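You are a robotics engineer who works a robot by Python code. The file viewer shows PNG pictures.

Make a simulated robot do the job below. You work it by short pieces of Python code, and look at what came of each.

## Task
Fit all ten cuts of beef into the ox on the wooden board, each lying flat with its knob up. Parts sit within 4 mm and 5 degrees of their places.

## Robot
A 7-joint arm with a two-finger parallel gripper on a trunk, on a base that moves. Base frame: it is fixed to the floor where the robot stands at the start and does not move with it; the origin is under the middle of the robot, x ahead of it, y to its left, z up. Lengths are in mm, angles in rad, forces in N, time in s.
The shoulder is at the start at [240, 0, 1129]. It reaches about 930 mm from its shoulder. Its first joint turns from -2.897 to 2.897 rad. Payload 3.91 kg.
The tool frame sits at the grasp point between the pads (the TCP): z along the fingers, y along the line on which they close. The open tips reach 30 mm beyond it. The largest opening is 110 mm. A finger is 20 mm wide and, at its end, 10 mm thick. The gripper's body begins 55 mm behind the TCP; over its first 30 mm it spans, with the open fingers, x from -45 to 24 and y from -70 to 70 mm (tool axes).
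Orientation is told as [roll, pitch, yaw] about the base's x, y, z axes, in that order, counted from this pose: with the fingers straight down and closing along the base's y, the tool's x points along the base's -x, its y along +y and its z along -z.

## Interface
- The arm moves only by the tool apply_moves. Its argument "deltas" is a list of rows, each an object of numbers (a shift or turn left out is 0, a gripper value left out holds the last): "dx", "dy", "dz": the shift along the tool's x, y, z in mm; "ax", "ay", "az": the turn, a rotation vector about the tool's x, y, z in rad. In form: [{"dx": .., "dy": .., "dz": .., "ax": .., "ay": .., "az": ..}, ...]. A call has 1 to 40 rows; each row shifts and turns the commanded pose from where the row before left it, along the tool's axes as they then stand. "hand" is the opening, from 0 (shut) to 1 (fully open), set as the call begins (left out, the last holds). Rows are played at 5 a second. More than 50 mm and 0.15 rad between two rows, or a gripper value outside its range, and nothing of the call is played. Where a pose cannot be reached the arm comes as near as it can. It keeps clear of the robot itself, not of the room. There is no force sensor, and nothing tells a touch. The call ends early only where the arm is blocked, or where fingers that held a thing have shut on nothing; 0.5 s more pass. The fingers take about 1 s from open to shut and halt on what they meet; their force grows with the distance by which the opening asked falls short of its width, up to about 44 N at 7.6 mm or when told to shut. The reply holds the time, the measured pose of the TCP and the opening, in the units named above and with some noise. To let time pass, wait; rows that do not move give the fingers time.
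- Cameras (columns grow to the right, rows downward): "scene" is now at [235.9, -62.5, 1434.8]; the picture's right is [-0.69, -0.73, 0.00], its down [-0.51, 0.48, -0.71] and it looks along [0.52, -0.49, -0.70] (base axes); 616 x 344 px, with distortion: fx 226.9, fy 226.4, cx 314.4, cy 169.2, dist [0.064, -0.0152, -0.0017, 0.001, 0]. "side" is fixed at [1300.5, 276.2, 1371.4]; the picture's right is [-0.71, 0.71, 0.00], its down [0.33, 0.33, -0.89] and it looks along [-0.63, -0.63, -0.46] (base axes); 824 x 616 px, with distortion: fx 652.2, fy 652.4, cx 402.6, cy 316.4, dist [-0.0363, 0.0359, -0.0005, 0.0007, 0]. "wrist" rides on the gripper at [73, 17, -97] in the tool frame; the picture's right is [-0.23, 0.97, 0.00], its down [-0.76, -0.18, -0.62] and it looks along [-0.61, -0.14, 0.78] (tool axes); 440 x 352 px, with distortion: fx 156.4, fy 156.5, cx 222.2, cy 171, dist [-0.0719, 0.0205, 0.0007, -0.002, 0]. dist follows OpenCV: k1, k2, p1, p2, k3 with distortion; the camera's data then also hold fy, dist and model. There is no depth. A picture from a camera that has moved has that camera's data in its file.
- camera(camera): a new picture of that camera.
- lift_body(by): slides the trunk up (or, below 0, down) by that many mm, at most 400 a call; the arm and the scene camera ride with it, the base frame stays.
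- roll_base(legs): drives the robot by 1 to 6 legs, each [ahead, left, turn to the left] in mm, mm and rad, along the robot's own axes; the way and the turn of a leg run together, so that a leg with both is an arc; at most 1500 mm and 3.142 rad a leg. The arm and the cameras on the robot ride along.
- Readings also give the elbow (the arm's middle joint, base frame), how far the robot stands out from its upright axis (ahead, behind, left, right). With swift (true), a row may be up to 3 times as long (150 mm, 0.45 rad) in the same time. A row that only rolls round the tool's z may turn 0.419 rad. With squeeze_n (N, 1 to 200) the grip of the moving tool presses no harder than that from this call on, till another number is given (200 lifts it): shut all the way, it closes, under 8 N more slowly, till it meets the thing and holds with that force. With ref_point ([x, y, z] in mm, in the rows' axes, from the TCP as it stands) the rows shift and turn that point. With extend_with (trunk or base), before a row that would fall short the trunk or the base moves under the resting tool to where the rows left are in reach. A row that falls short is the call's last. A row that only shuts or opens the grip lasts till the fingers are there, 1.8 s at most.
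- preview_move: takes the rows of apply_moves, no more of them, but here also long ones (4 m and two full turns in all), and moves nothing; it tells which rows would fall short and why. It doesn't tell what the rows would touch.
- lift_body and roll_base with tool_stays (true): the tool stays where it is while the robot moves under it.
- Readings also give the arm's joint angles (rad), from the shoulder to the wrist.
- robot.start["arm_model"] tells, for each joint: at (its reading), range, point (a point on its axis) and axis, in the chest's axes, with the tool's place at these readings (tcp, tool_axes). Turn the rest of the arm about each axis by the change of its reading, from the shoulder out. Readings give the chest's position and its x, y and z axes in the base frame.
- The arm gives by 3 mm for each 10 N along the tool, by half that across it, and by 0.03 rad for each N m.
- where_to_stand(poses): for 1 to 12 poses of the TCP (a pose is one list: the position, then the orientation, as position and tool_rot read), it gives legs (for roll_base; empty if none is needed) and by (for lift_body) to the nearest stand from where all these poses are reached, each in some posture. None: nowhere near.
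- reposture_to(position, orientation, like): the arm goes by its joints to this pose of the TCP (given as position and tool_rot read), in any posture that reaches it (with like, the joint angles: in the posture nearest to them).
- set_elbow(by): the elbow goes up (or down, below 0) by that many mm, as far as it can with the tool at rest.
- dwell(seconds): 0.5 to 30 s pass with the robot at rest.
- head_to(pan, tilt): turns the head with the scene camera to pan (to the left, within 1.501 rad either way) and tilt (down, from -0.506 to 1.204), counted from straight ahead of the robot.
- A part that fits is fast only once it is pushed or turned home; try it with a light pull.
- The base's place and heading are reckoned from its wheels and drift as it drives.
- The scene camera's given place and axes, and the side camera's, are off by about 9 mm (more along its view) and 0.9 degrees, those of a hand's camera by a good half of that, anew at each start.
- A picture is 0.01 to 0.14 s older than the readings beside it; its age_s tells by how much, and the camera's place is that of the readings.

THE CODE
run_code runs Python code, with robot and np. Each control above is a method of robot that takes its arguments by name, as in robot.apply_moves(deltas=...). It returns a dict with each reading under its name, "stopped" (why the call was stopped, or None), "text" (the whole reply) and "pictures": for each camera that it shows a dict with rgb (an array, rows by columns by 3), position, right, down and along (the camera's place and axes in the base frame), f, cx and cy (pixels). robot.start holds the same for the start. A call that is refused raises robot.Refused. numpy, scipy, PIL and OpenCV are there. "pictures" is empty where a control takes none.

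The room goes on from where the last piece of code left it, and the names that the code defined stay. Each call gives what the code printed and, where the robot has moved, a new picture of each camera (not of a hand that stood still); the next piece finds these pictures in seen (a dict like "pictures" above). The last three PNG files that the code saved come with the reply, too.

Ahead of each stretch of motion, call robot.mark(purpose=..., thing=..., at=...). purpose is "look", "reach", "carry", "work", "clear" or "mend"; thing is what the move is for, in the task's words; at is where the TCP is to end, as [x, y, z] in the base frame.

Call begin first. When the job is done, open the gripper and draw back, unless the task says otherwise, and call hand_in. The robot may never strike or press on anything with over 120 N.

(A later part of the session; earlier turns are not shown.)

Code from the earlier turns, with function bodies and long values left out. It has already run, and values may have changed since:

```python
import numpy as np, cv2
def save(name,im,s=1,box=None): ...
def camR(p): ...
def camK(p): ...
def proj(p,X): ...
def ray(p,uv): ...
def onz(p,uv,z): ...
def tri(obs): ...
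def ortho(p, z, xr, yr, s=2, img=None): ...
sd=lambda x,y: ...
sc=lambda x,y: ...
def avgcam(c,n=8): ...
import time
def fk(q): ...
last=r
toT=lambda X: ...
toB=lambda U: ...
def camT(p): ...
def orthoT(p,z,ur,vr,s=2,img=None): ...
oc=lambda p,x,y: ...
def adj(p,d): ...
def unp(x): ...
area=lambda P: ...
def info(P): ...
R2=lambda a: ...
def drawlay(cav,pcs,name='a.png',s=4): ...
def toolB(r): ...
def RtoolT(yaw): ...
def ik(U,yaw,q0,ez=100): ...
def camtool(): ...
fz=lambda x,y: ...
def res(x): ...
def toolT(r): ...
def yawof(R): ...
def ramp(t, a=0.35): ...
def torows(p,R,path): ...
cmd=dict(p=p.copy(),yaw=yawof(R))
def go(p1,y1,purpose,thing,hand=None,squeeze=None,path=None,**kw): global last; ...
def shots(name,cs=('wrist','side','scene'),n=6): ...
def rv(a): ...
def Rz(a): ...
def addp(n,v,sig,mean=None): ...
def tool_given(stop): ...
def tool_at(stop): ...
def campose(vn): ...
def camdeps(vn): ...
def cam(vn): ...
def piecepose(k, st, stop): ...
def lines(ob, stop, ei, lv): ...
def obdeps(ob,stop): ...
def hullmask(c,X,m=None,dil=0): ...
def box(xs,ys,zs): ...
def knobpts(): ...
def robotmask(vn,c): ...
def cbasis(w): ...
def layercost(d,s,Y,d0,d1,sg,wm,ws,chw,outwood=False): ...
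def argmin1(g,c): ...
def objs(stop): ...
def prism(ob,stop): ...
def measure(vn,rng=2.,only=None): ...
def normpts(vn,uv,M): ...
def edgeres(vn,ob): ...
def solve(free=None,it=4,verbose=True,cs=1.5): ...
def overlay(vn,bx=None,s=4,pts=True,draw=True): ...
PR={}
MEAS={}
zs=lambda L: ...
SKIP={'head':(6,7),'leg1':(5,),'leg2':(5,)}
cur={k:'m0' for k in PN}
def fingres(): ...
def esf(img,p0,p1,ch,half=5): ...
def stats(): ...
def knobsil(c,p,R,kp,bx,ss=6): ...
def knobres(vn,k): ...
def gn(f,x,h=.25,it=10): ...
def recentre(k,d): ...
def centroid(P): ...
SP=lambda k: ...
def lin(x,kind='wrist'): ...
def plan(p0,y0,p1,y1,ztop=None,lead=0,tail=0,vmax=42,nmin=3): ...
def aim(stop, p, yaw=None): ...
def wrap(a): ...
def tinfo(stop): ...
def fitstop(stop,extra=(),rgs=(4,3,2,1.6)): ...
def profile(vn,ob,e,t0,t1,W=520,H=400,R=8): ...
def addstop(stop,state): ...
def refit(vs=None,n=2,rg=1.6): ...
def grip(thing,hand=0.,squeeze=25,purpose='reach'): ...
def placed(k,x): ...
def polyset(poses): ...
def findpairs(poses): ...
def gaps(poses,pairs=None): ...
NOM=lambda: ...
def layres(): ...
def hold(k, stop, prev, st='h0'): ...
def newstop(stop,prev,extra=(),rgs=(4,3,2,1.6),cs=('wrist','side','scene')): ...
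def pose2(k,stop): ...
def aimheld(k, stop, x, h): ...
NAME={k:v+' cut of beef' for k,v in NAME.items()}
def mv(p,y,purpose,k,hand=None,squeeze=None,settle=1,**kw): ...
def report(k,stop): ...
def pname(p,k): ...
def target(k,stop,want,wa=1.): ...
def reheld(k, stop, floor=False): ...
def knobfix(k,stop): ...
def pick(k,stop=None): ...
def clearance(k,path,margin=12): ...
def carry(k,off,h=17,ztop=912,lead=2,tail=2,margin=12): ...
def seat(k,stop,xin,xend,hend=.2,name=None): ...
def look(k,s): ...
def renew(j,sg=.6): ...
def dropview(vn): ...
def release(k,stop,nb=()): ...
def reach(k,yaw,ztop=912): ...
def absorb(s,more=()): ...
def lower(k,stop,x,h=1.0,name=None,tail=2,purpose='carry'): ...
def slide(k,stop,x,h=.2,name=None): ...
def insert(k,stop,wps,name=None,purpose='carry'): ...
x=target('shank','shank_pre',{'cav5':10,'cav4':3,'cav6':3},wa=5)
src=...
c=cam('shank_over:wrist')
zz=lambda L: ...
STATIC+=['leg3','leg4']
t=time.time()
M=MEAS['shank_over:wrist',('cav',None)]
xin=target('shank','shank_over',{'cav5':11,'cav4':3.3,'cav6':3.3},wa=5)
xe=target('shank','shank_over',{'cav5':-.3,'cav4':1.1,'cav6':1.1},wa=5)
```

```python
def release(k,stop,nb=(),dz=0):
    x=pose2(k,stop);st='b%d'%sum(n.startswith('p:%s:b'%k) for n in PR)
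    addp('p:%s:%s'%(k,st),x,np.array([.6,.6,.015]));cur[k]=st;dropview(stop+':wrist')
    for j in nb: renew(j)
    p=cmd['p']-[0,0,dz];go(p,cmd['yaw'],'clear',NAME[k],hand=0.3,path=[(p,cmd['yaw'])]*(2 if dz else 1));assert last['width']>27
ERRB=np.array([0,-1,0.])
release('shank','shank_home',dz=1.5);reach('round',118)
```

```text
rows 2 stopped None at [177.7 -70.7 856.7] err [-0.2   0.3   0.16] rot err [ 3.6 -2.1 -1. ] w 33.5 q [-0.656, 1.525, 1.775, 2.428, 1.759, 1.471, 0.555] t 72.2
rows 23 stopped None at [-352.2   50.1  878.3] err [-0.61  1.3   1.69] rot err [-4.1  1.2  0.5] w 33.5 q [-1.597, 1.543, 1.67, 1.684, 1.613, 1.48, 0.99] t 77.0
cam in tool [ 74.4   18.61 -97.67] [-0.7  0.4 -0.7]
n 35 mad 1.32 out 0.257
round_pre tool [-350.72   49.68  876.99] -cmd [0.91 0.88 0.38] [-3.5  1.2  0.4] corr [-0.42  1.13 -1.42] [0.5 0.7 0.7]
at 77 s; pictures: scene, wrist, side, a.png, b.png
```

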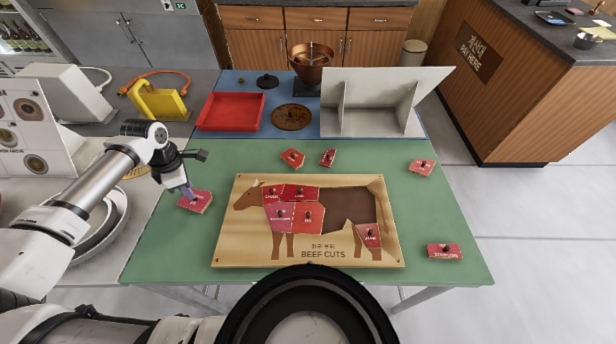

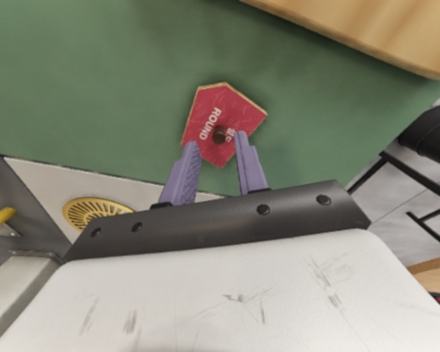

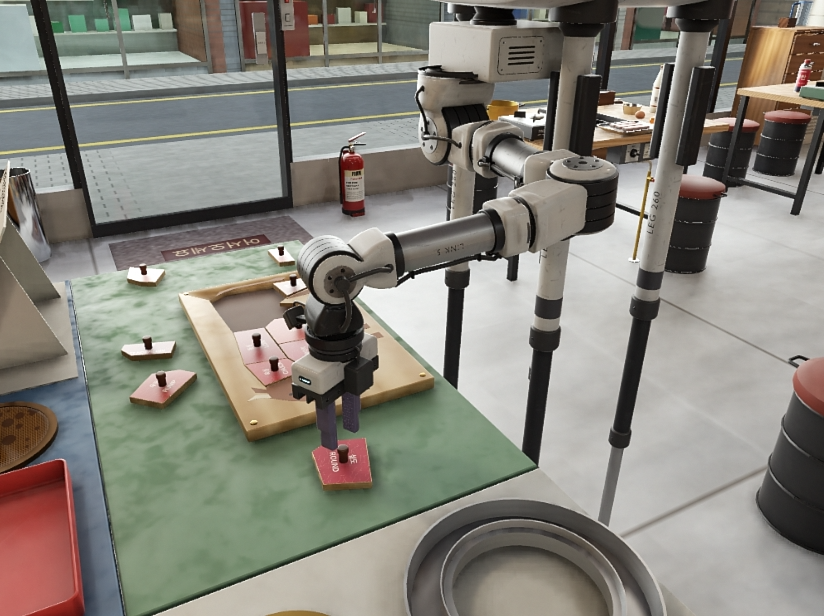

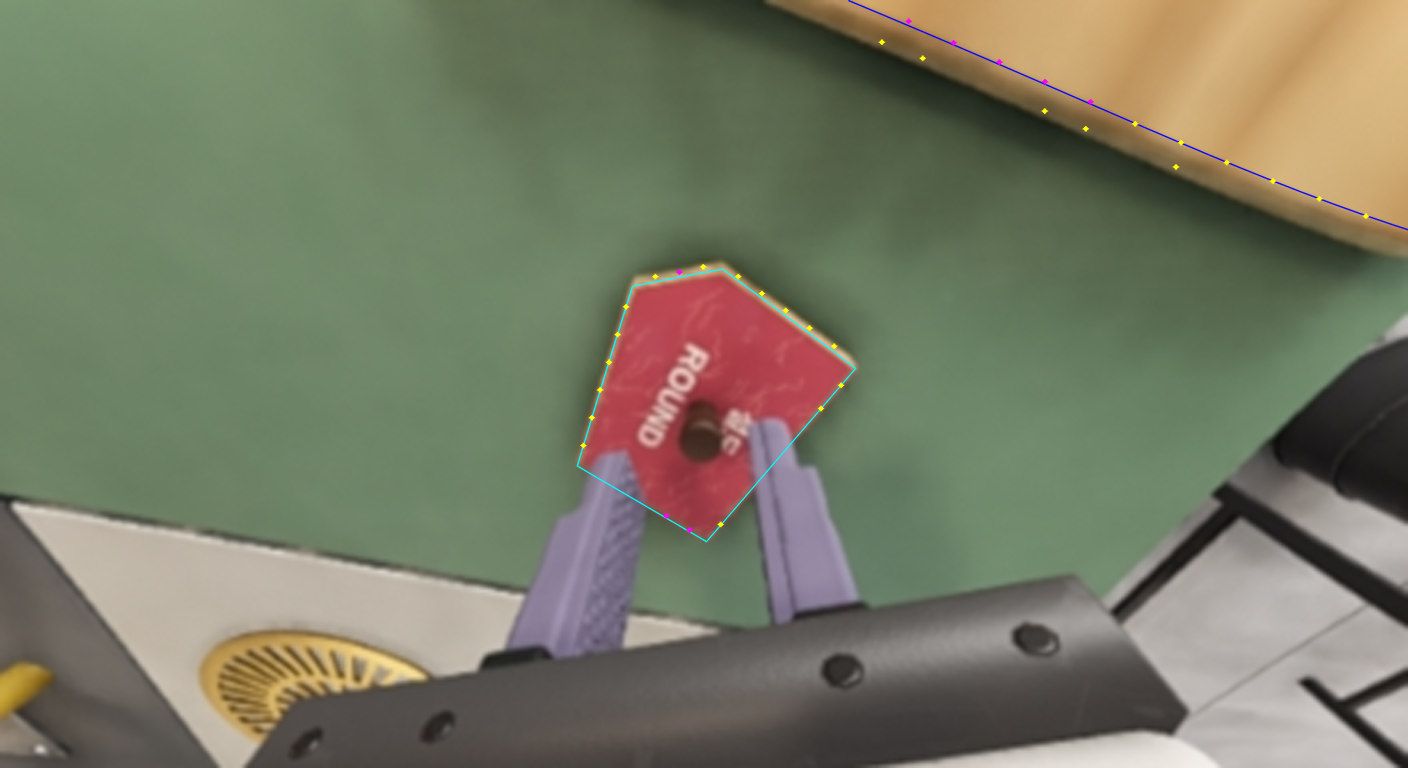

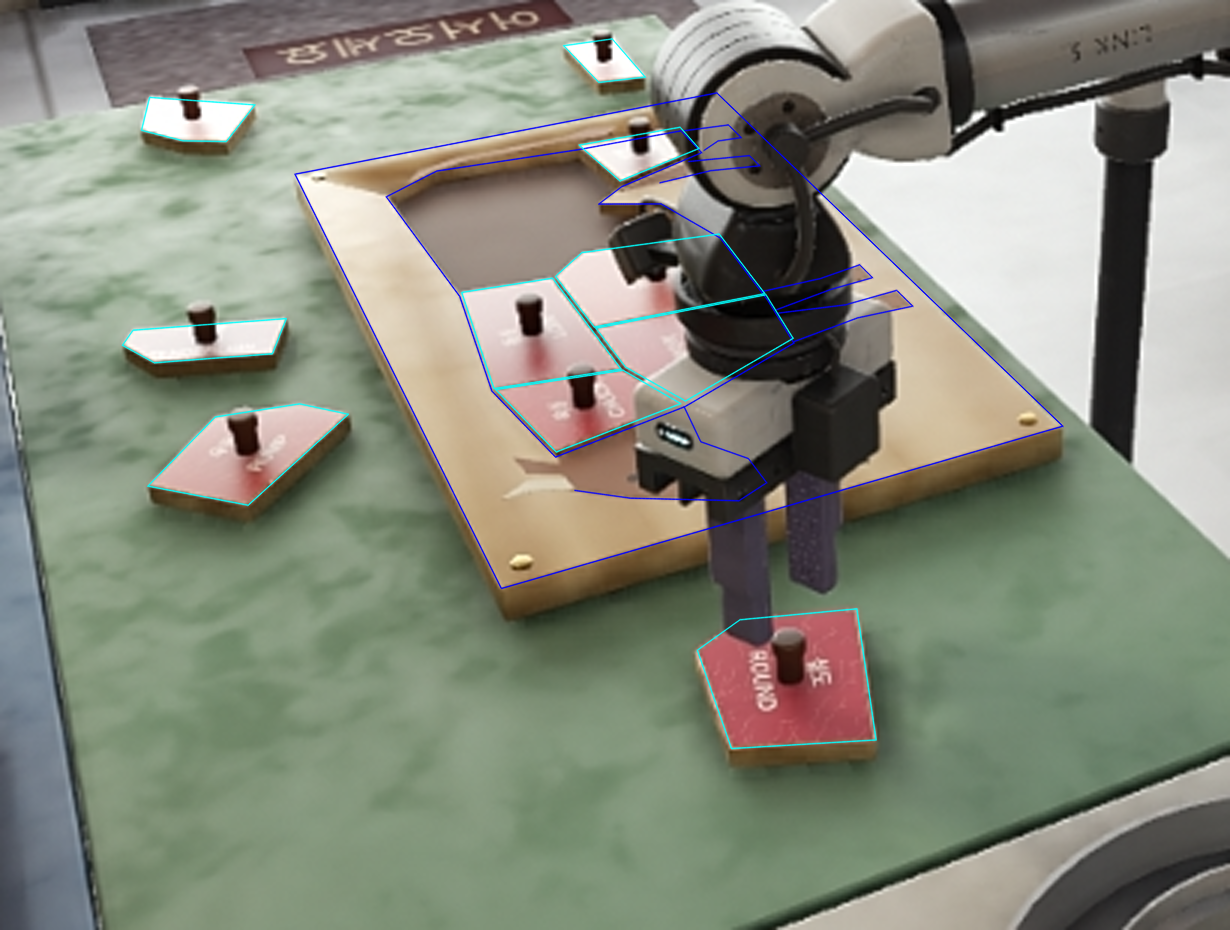

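```python
absorb('round_pre');pick('round');assert 11<last['width']<15
refit(['round_grip:wrist'],n=1)
ERRB=np.array([-2,1,0.])
x=target('round','round_pre',{'cav3':3.5,'cav7':3.5},wa=5)
carry('round',(x-PR['n:round'])[:2],h=17)
```

```text
n 3326 mad 0.55 out 0.026
round_pre tool [-350.82   49.63  877.3 ] -cmd [0.81 0.83 0.68] [-3.1  1.7  0.5] corr [-0.52  1.08 -1.12] [0.9 1.2 0.8]
[798.    10.7  817.7  810.05 809.93] [1.46 1.31] [ 5.6946  0.989   2.3867  0.0076 -0.0004 -0.0048] lay 0.62
this view 34 0.96 0.18
chuck off nominal [-1.83  0.58] -0.1 deg; h -0.0 tilt [0. 0.]
  gaps {'loin': [1.55, 1.36], 'blade': [3.35, 3.04], 'cav13': [-0.38, -0.34], 'cav14': [0.5, 0.55]}
loin off nominal [-1.85  0.33] -0.13 deg; h -0.0 tilt [0. 0.]
  gaps {'chuck': [1.55, 1.36], 'blade': [2.81, 2.79], 'rib': [2.41, 2.29], 'cav0': [1.27, 1.0]}
blade off nominal [-0.93 -0.87] 0.04 deg; h -0.0 tilt [0. 0.]
  gaps {'chuck': [3.35, 3.04], 'loin': [2.81, 2.79], 'rib': [1.54, 1.6], 'cav12': [0.1, 0.23], 'cav11': [0.3, 0.5]}
rib off nominal [-0.89 -0.69] -0.09 deg; h -0.0 tilt [0. 0.]
  gaps {'loin': [2.41, 2.29], 'blade': [1.54, 1.6], 'cav10': [0.63, 0.54]}
shank off nominal [ 0.95 -0.28] -0.91 deg; h -0.0 tilt [0. 0.]
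  gaps {'cav6': [2.46, 1.33], 'cav5': [1.45, 0.65], 'cav4': [0.51, -0.32]}
knob [0.07 0.3 ] 7.2 centroid [ 0.19 -0.13]
step [ -1.24  -1.62 -33.6 ]
rows 4 stopped None at [-353.6   49.3  844.4] err [-0.69  2.09  1.38] rot err [-4.1  1.2  2.5] w 33.5 q [-1.593, 1.503, 1.719, 1.667, 1.656, 1.435, 0.997] t 78.2
rows 1 stopped None at [-353.6   49.4  844.3] err [-0.72  2.18  1.28] rot err [-4.1  1.2  0.5] w 13.5 q [-1.593, 1.501, 1.719, 1.667, 1.656, 1.435, 0.997] t 79.5
cam in tool [ 72.53  18.86 -96.06] [-0.1  0.2  0.3]
n 29 mad 0.69 out 0.034
round_grip tool [-352.78   48.02  843.23] -cmd [0.09 0.83 0.21] [-3.1  0.4  4.3] corr [0.46 1.35 0.36] [ 0.6 -0.8  3.7]
p:round:h0 [  0.363  -0.194   0.843 -34.505  -0.001  -0.002]
n 3357 mad 0.55 out 0.026
target off nominal [-1.702  5.893  0.003] [[3.66, 3.34], [3.42, 3.58]]
clear (np.float64(21.8), 'blade') yaw -46.9
every row is in reach
rows 34 stopped None at [163.4   3.4 873.1] err [-0.33 -0.02  0.65] rot err [-0.7  0.7  0.6] w 13.5 q [-0.702, 1.541, 1.723, 2.248, 1.689, 1.471, 2.405] t 86.5
cam in tool [ 73.51  14.98 -97.83] [-0.7 -1.1 -0.5]
n 196 mad 1.7 out 0.173
round_over tool [163.52   4.26 872.83] -cmd [-0.2   0.89  0.38] [1.3 1.1 0.9] corr [-0.64  1.79 -0.54] [ 1.3 -0.9 -0.1]
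n 3556 mad 0.55 out 0.029
round_over tool [163.62   4.06 872.88] -cmd [-0.1   0.69  0.43] [1.7 1.5 0.8] corr [-0.54  1.6  -0.5 ] [ 1.7 -0.5 -0.1]
[798.    10.71 817.72 810.06 809.95] [1.45 1.3 ]
shank off nominal [ 0.42 -1.23] 0.19 deg; h 0.0 tilt [0. 0.]
  gaps {'cav6': [0.91, 1.01], 'cav5': [0.23, 0.22], 'cav4': [0.31, 0.87]}
round off nominal [-0.09  5.59] -0.15 deg; h 17.72 tilt [3.8 3. ]
  gaps {'shank': [8.25, 8.39], 'cav3': [2.16, 1.54], 'cav7': [4.57, 4.52]}
in hand d [ 0.2  0.   0.   0.   0.1  0.4  0.5  0.7  0.3  0.2  0.5  0.2  0.1  0.2  0.1  0.4  0.2  0.1 -0.1 -0.1  0.1 -0.  -0.   0.1]
at 87 s; pictures: scene, wrist, side, a.png
```

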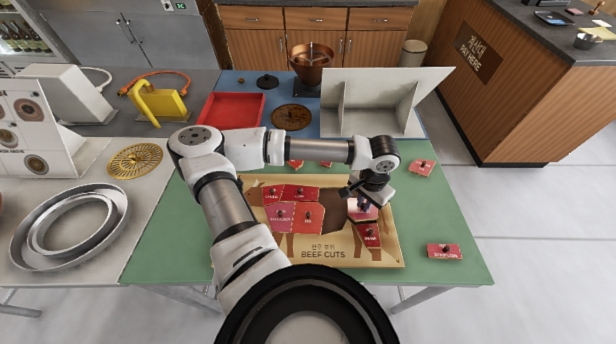

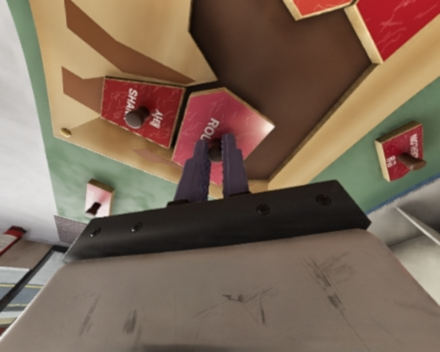

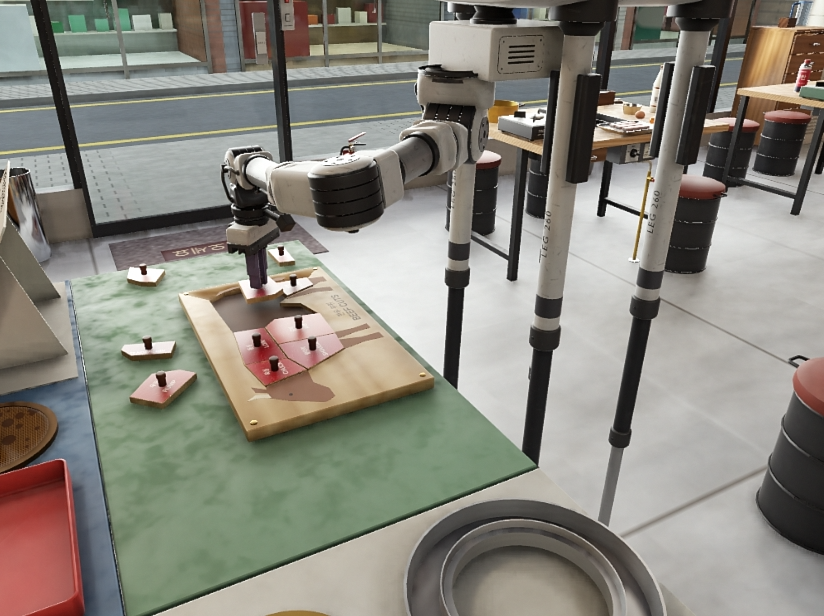

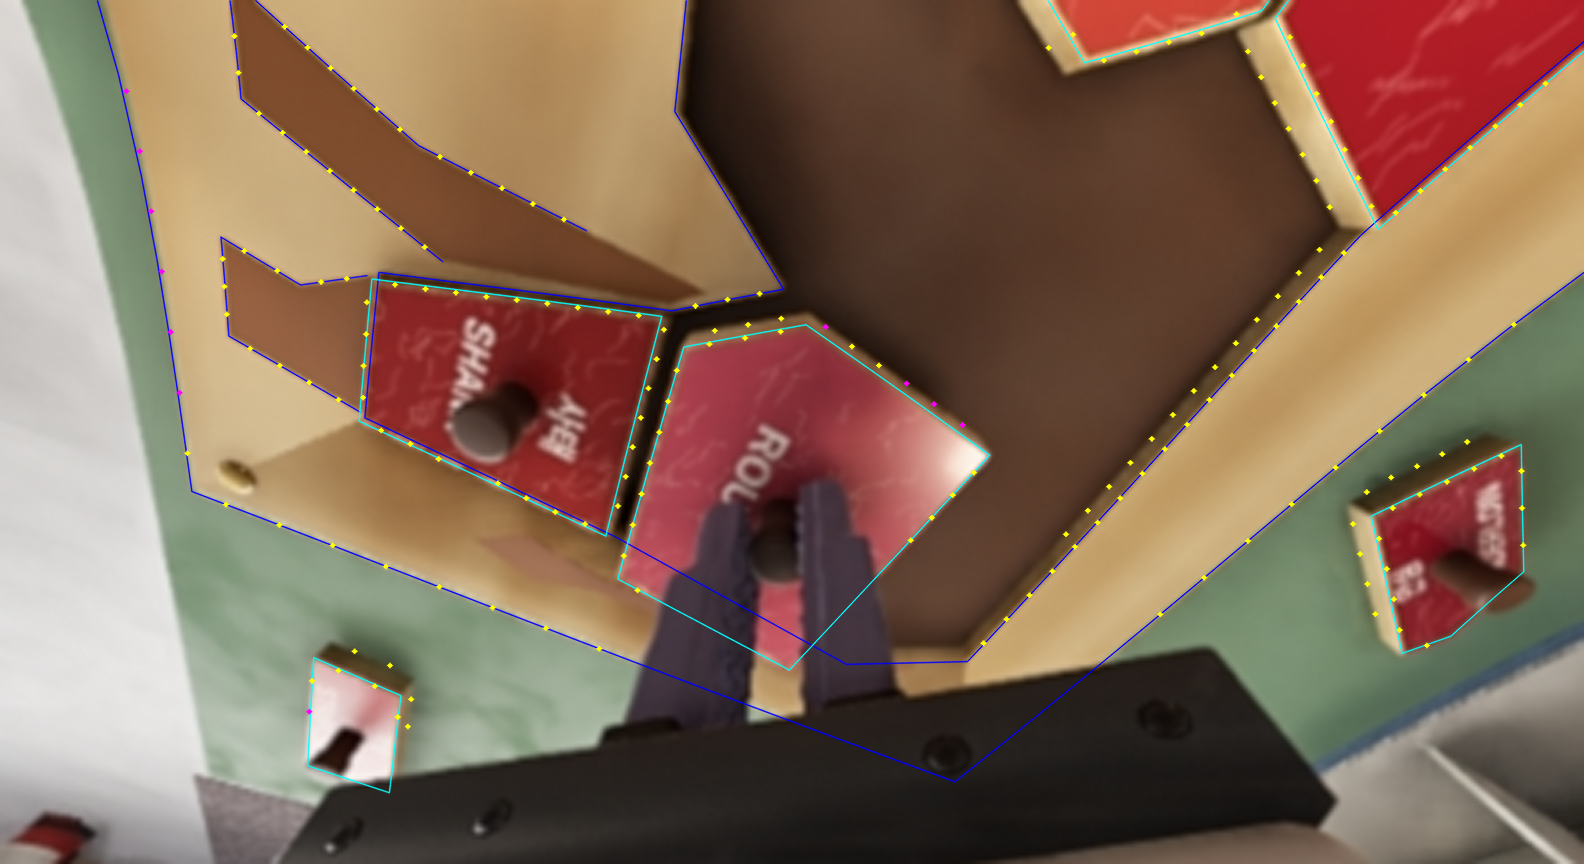

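```python
xin=target('round','round_over',{'cav3':3.3,'cav7':3.5},wa=5);xe=target('round','round_over',{'cav3':.2,'shank':.2,'cav7':.2},wa=5)
insert('round','round_over',[(xin,16),(xin,11),(xin,5),(xin*.92+xe*.08,1.2),(xin*.55+xe*.45,.3),(xin*.15+xe*.85,0),(xe,-.3)])
```

```text
target off nominal [-1.517  5.679  0.003] [[3.44, 3.16], [3.45, 3.55]]
target off nominal [ 0.74  -2.43   0.002] [[0.35, 0.19], [0.29, -0.06], [0.07, 0.14]]
rows [[-1.4, 0.1, -1.7], [-1.4, 0.1, -6.7], [-1.4, 0.1, -12.7], [-1.2, -0.6, -16.5], [-0.4, -3.6, -17.4], [0.5, -6.8, -17.7], [0.8, -8.0, -18.0]] 0.0045
rows 8 stopped None at [164.5  -3.1 855.8] err [-0.08  1.53  1.37] rot err [ 4.2 -1.5 -4.9] w 13.5 q [-0.703, 1.511, 1.761, 2.26, 1.742, 1.463, 2.386] t 88.5
cam in tool [ 73.67  15.4  -96.56] [-3.6 -0.5 -1.6]
n 192 mad 0.69 out 0.109
round_home tool [163.6   -3.18 855.71] -cmd [-0.95  1.47  1.28] [ 4.6  1.4 -4. ] corr [-1.03  0.83  1.13] [ 1.  -0.9  1.8]
n 194 mad 0.63 out 0.103
round_home tool [163.6   -3.18 855.71] -cmd [-0.96  1.47  1.28] [ 4.6  1.4 -4. ] corr [-1.03  0.83  1.12] [ 1.  -0.9  1.8]
shank d [-0.   0.   0.2  0.1  0.1 -0.  -0.1  0.1  0.  -0.3 -0.5 -0.5 -0.3 -0.1  0.  -0.2 -0.1 -0.1 -0.1 -0.1  0.7  0.7  1.5  1.4  1.3  1.3  1.4]
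round off nominal [-0.45 -1.62] 0.2 deg; h 0.79 tilt [18.3 -0.1]
  gaps {'shank': [1.35, 1.09], 'cav3': [1.53, 1.28], 'cav7': [-0.36, -0.25]}
in hand change [-0.185 -0.294  0.006  0.235 -0.011  0.01 ]
at 89 s; pictures: scene, wrist, side, a.png
```

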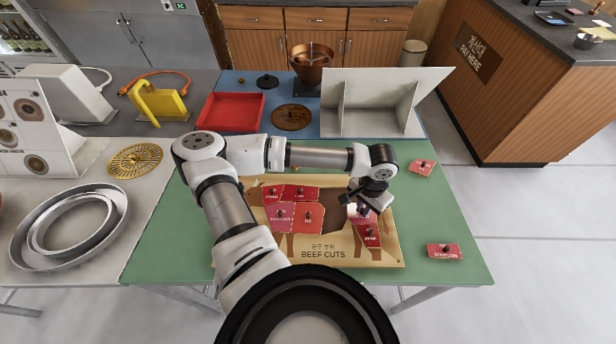

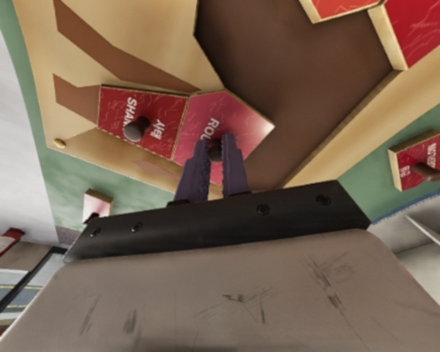

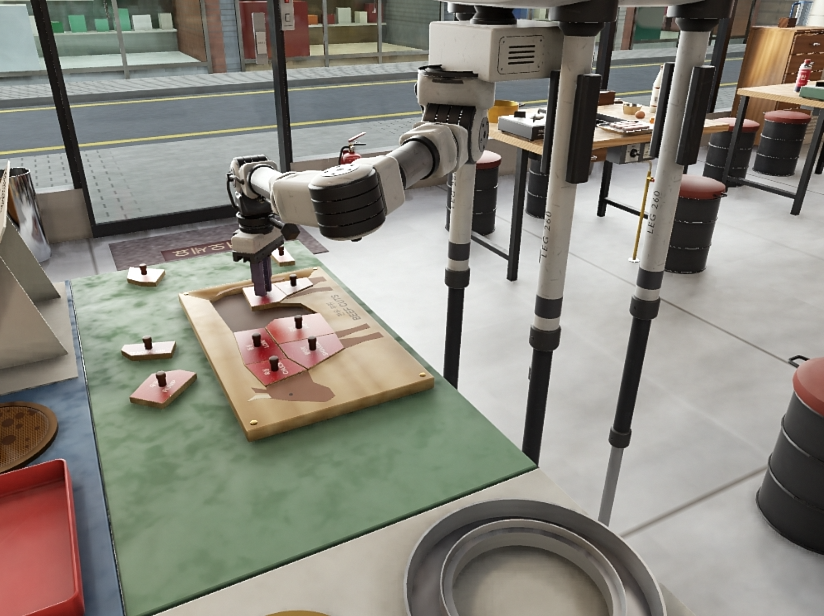

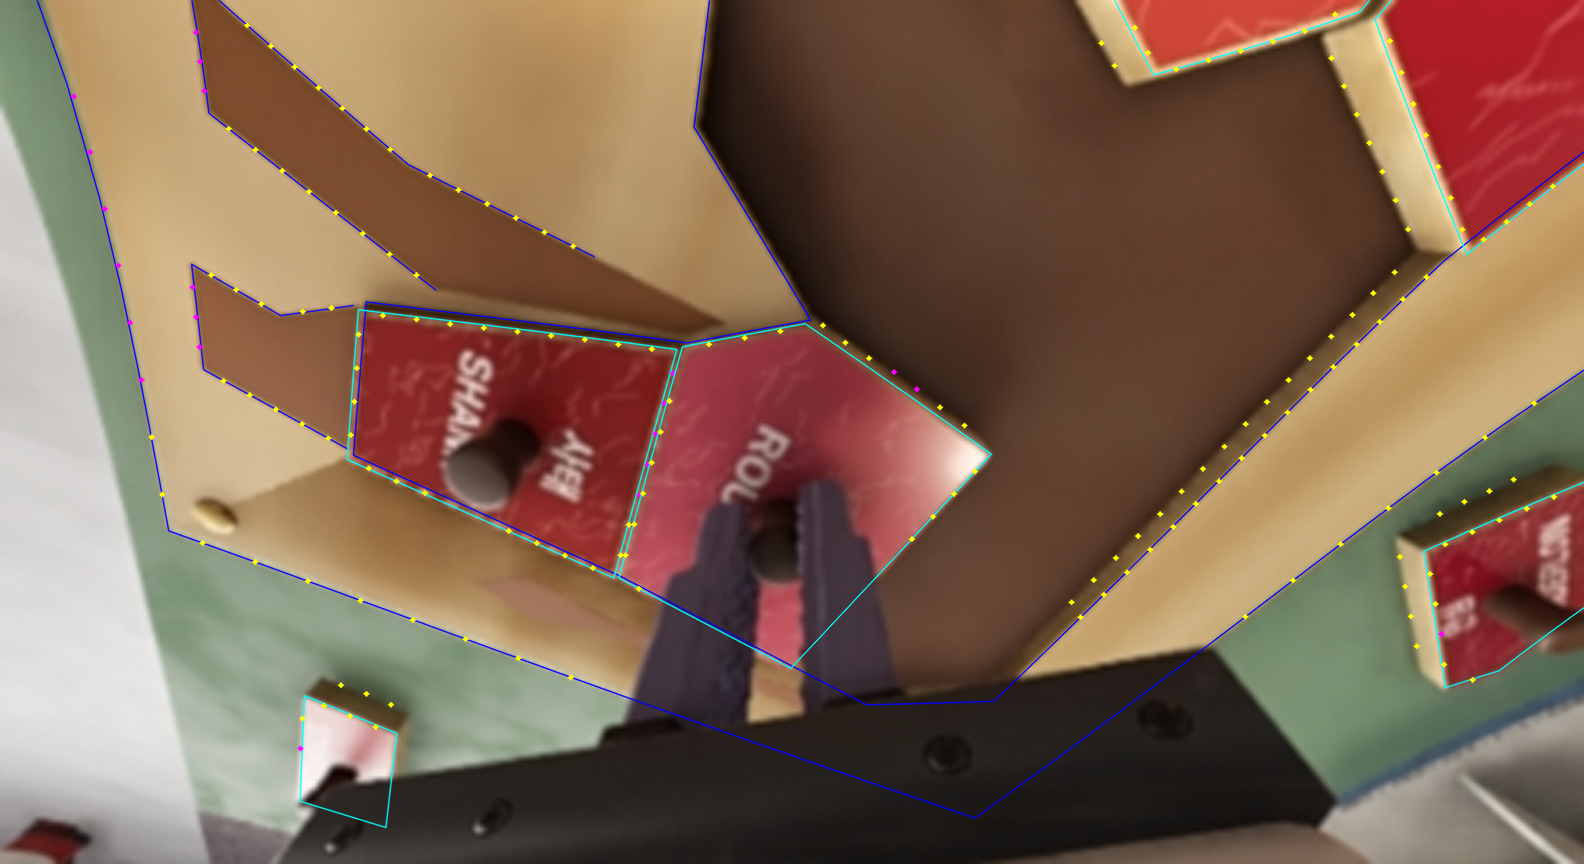

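```python
ERRB=np.array([0,-1,0.])
release('round','round_home',['shank']);reach('rump',-10)
```

```text
rows 1 stopped None at [163.6  -4.1 854.1] err [-0.93  0.53 -0.33] rot err [ 4.2 -1.5 -4.9] w 32.6 q [-0.703, 1.51, 1.765, 2.262, 1.747, 1.461, 2.384] t 89.3
rows 16 stopped None at [-59.5 228.7 877.4] err [-2.43 -0.4   0.69] rot err [ 0.9 -6.3 -0.5] w 32.6 q [-0.887, 1.534, 1.665, 1.518, 1.6, 1.471, 2.679] t 92.7
cam in tool [ 73.2   16.2  -96.25] [-3.5 -2.7  0.6]
n 77 mad 1.97 out 0.156
rump_pre tool [-58.59 227.87 877.45] -cmd [-1.49 -1.27  0.74] [ 8.1 -1.7  4.7] corr [ 1.22 -0.97  1.57] [9.7 1.6 3.1]
at 93 s; pictures: scene, wrist, side, a.png, b.png
```

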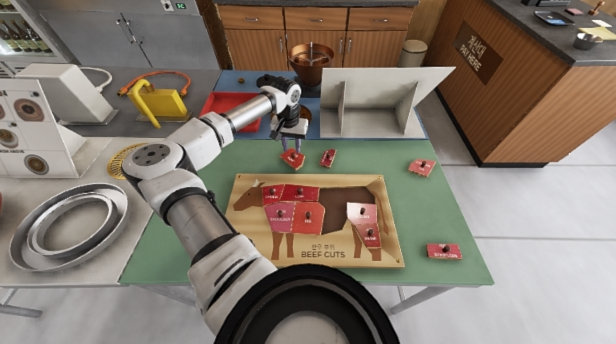

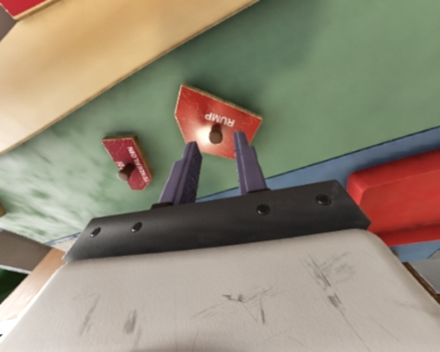

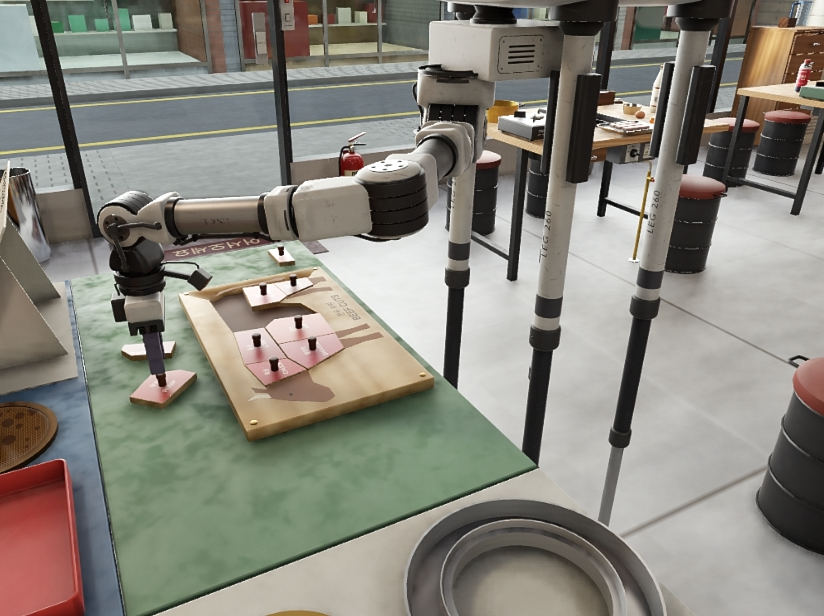

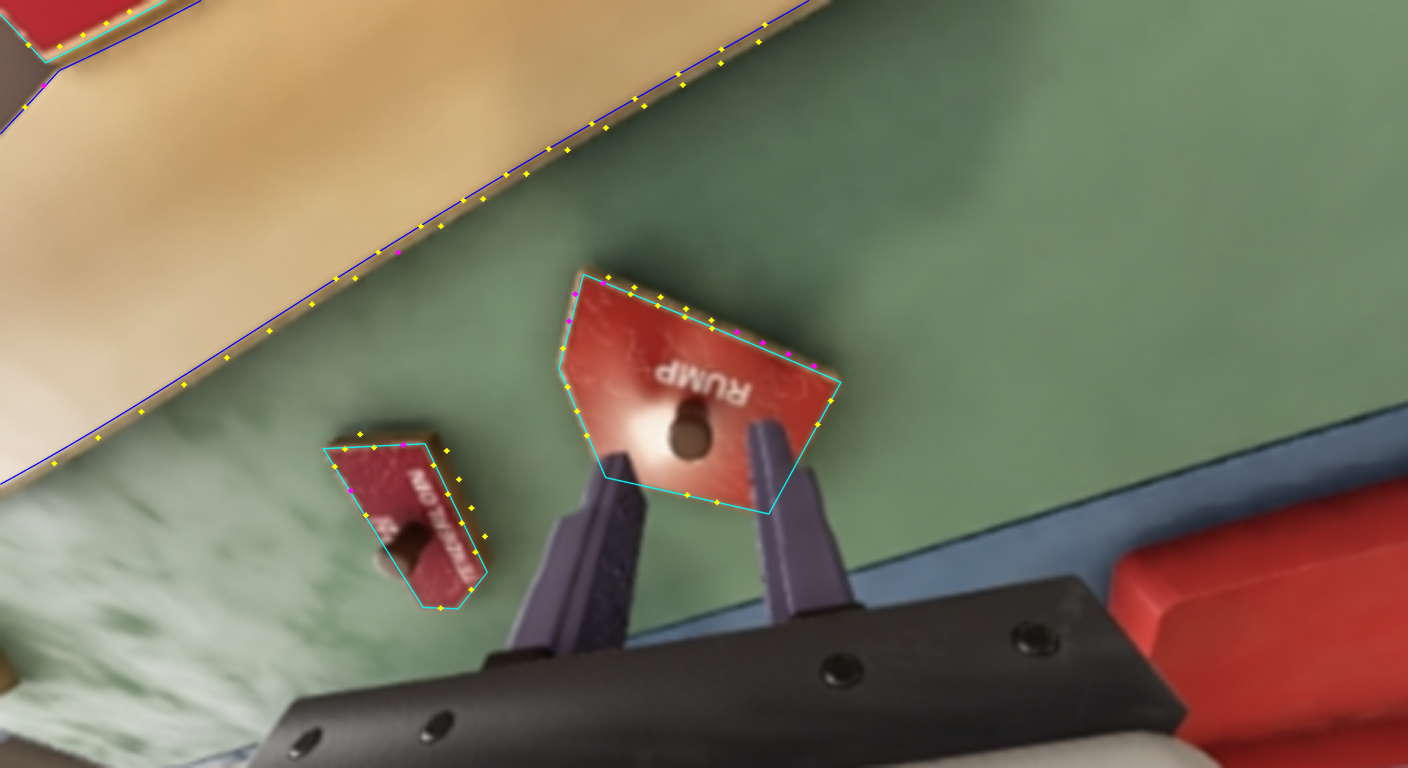

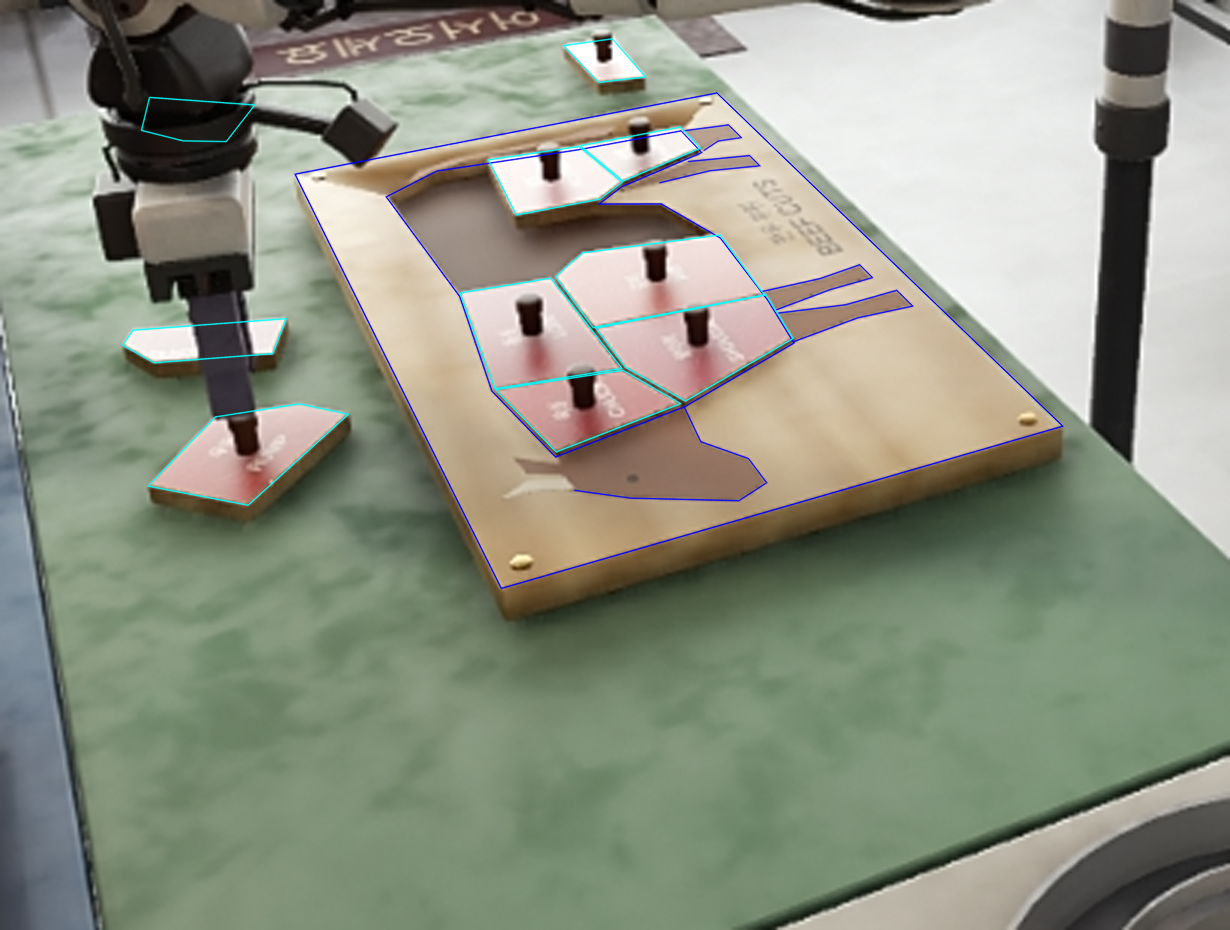

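```python
absorb('rump_pre');pick('rump');assert 11<last['width']<15
refit(['rump_grip:wrist'],n=1)
ERRB=np.array([-1.2,.7,0.])
x=target('rump','rump_pre',{'cav3':3.2,'round':2.8,'cav1':1.2},wa=5)
carry('rump',(x-PR['n:rump'])[:2],h=16.5)
```

```text
n 3632 mad 0.57 out 0.03
rump_pre tool [-58.67 228.07 877.45] -cmd [-1.57 -1.07  0.74] [ 5.9 -1.8  4.2] corr [ 1.14 -0.76  1.57] [7.6 1.5 2.5]
[798.01  10.7  817.7  810.16 809.96] [1.43 1.3 ] [ 5.7651  0.9741  2.4819  0.0074 -0.0012 -0.0045] lay 0.57
this view 76 1.37 0.12
chuck off nominal [-1.83  0.61] -0.09 deg; h -0.0 tilt [0. 0.]
  gaps {'loin': [2.19, 1.15], 'blade': [3.39, 3.07], 'cav13': [-0.4, -0.34], 'cav14': [0.43, 0.52]}
loin off nominal [-1.68  0.44] 0.58 deg; h -0.0 tilt [0. 0.]
  gaps {'chuck': [2.19, 1.15], 'blade': [2.15, 2.71], 'rib': [1.43, 3.11], 'cav0': [0.39, 1.53]}
blade off nominal [-0.94 -0.89] 0.09 deg; h -0.0 tilt [0. 0.]
  gaps {'chuck': [3.39, 3.07], 'loin': [2.15, 2.71], 'rib': [-0.18, 1.43], 'cav12': [0.03, 0.22], 'cav11': [0.26, 0.5]}
rib off nominal [-1.75 -0.3 ] -0.92 deg; h -0.0 tilt [0. 0.]
  gaps {'loin': [1.43, 3.11], 'blade': [-0.18, 1.43], 'cav10': [1.62, 0.36]}
shank off nominal [ 0.42 -1.33] 0.14 deg; h -0.0 tilt [0. 0.]
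  gaps {'round': [1.4, 1.05], 'cav6': [0.9, 0.95], 'cav5': [0.12, 0.08], 'cav4': [0.34, 0.8]}
round off nominal [-0.46 -1.67] 0.25 deg; h -0.0 tilt [0. 0.]
  gaps {'shank': [1.4, 1.05], 'cav3': [1.51, 1.39], 'cav7': [-0.38, -0.24]}
knob [0.14 0.26] 11.8 centroid [0.03 0.65]
step [  2.18   0.06 -33.74]
rows 4 stopped None at [-55.1 229.3 842.2] err [-0.17  0.09 -0.77] rot err [ 1.3 -4.3 -0.5] w 32.6 q [-0.874, 1.491, 1.707, 1.504, 1.639, 1.426, 2.676] t 93.9
rows 1 stopped None at [-54.4 229.2 843.9] err [ 0.49 -0.02  0.93] rot err [1.3 1.8 0.5] w 13.5 q [-0.873, 1.494, 1.709, 1.506, 1.641, 1.428, 2.672] t 95.4
cam in tool [ 74.39  16.58 -97.24] [-1.1  0.   0.3]
n 86 mad 0.9 out 0.058
rump_grip tool [-55.72 227.65 844.03] -cmd [-0.8  -1.55  1.06] [ 1.4 -2.1  3. ] corr [-0.82 -0.61  0.47] [ 1.1 -4.2  2.3]
p:rump:h0 [  0.094  -0.166  -0.566 -35.071   0.      0.003]
n 3718 mad 0.57 out 0.032
target off nominal [-1.828 -0.101  0.003] [[2.72, 2.89], [2.94, 3.46], [1.3, 1.11]]
clear (np.float64(42.4), 'board') yaw 30.7
every row is in reach
rows 15 stopped None at [166.1  62.5 871.6] err [-0.35  1.09 -0.88] rot err [-2.9  2.9  3. ] w 13.5 q [-0.66, 1.532, 1.702, 2.065, 1.665, 1.477, 1.192] t 98.9
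cam in tool [ 75.78  17.13 -97.96] [-1.7 -0.8  0.1]
n 194 mad 1.55 out 0.139
rump_over tool [166.32  61.99 872.3 ] -cmd [-0.15  0.54 -0.18] [-9.   1.2  3.9] corr [-0.22  2.03  0.37] [-4.3 -1.7  0.4]
n 3914 mad 0.59 out 0.03
rump_over tool [166.53  62.11 871.97] -cmd [ 0.06  0.66 -0.51] [-6.4  2.2  3.9] corr [-0.01  2.15  0.04] [-1.7 -0.8  0.4]
[798.01  10.68 817.63 809.95 809.88] [1.45 1.31]
round off nominal [ 0.03 -1.3 ] -0.04 deg; h -0.0 tilt [0. 0.]
  gaps {'shank': [0.68, 0.67], 'cav3': [1.33, 0.9], 'cav7': [0.36, 0.32]}
rump off nominal [-0.4  -0.43] 0.17 deg; h 16.49 tilt [ 5.  11.6]
  gaps {'round': [2.31, 2.05], 'cav3': [1.28, 2.15], 'cav2': [1.79, 1.91], 'cav1': [1.75, 1.53]}
in hand d [ 0.  -0.1 -0.  -0.  -0.1 -0.  -0.1  0.1 -0.1  0.1 -0.   0.1 -0.1  0.  -0.1  0.  -0.1  0.1 -0.1  0.  -0.   0.1 -0.1  0.1 -0.1  0.1  0.6  0.4  0.1  0.2  0.3  0.3]
at 99 s; pictures: scene, wrist, side, a.png
```

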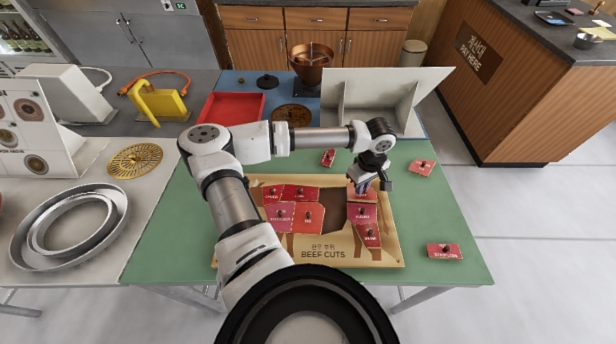

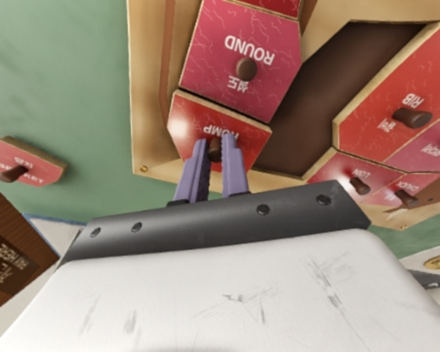

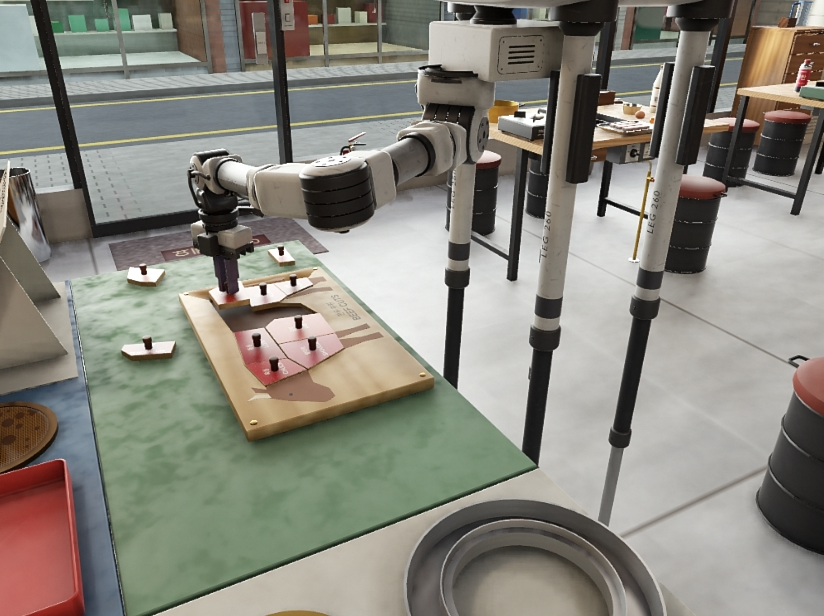

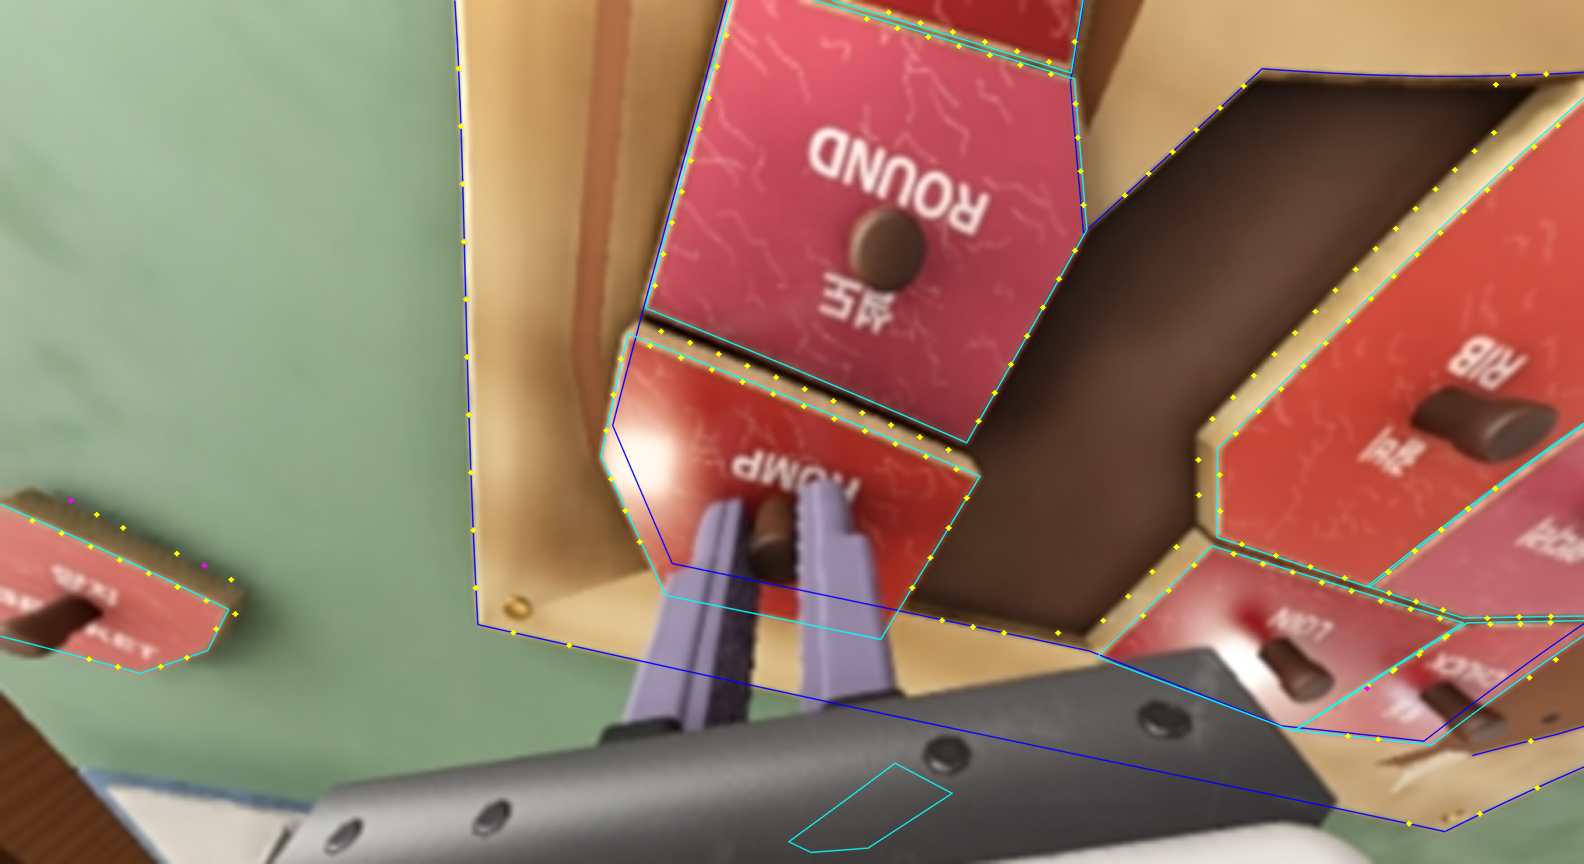

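```python
s='rump_over'
xa=target('rump',s,{'cav3':3,'round':2.4,'cav1':1.2},wa=5);xb=target('rump',s,{'cav3':3,'round':1.2,'cav1':2.4},wa=5);xc=target('rump',s,{'cav3':.0,'cav2':.3,'cav1':1.3},wa=5)
insert('rump',s,[(xa,15.5),(xa,13),(xa,10),(xb,7),(xb,4.2),((xb+xc)/2,1.2),(xc,-.5)])
```

```text
target off nominal [-1.62  -0.087  0.   ] [[2.42, 2.41], [2.61, 3.39], [1.42, 1.01]]
target off nominal [-1.764 -1.288  0.   ] [[1.22, 1.2], [2.61, 3.39], [2.61, 2.21]]
target off nominal [ 1.313 -0.078  0.   ] [[-0.31, 0.48], [0.2, 0.21], [1.55, 1.17]]
rows [[-1.2, 0.3, -1.0], [-1.2, 0.3, -3.5], [-1.2, 0.3, -6.5], [-1.4, -0.9, -9.5], [-1.4, -0.9, -12.3], [0.2, -0.3, -15.3], [1.7, 0.4, -17.0]] -0.0025
rows 8 stopped None at [167.3  63.7 857.7] err [-0.84  1.85  2.21] rot err [-3.4  3.8  3.5] w 13.5 q [-0.653, 1.515, 1.731, 2.051, 1.693, 1.459, 1.194] t 100.6
cam in tool [ 75.05  17.71 -97.64] [-3.6  0.3  0.4]
n 191 mad 0.85 out 0.0
rump_home tool [167.85  63.18 856.69] -cmd [-0.33  1.38  1.2 ] [-7.1  3.7  5.7] corr [ 0.79  1.91 -0.88] [-0.4  1.5  2.1]
n 191 mad 0.77 out 0.0
rump_home tool [167.85  63.18 856.69] -cmd [-0.33  1.38  1.2 ] [-7.1  3.7  5.7] corr [ 0.79  1.91 -0.88] [-0.4  1.5  2.1]
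round d [-0.3 -0.4 -0.2 -0.4 -0.3 -0.1 -0.4 -0.4  0.1  0.5  0.5  0.4  0.5  0.4  0.4  0.5  0.4  0.4  0.4  0.4  0.  -0.  -0.  -0.1 -0.  -0.1 -0.1 -0.1 -0.1 -0.   0.1 -0.   0.2
  0.2  0.1  0.2  0.1]
rump off nominal [0.88 0.75] 0.08 deg; h 1.21 tilt [ 3.2 11.1]
  gaps {'round': [3.51, 3.39], 'cav3': [0.2, 1.02], 'cav2': [0.14, 0.18], 'cav1': [0.68, 0.35]}
in hand change [ 0.079  0.11  -0.001 -0.005 -0.001 -0.003]
at 101 s; pictures: scene, wrist, side, a.png
```

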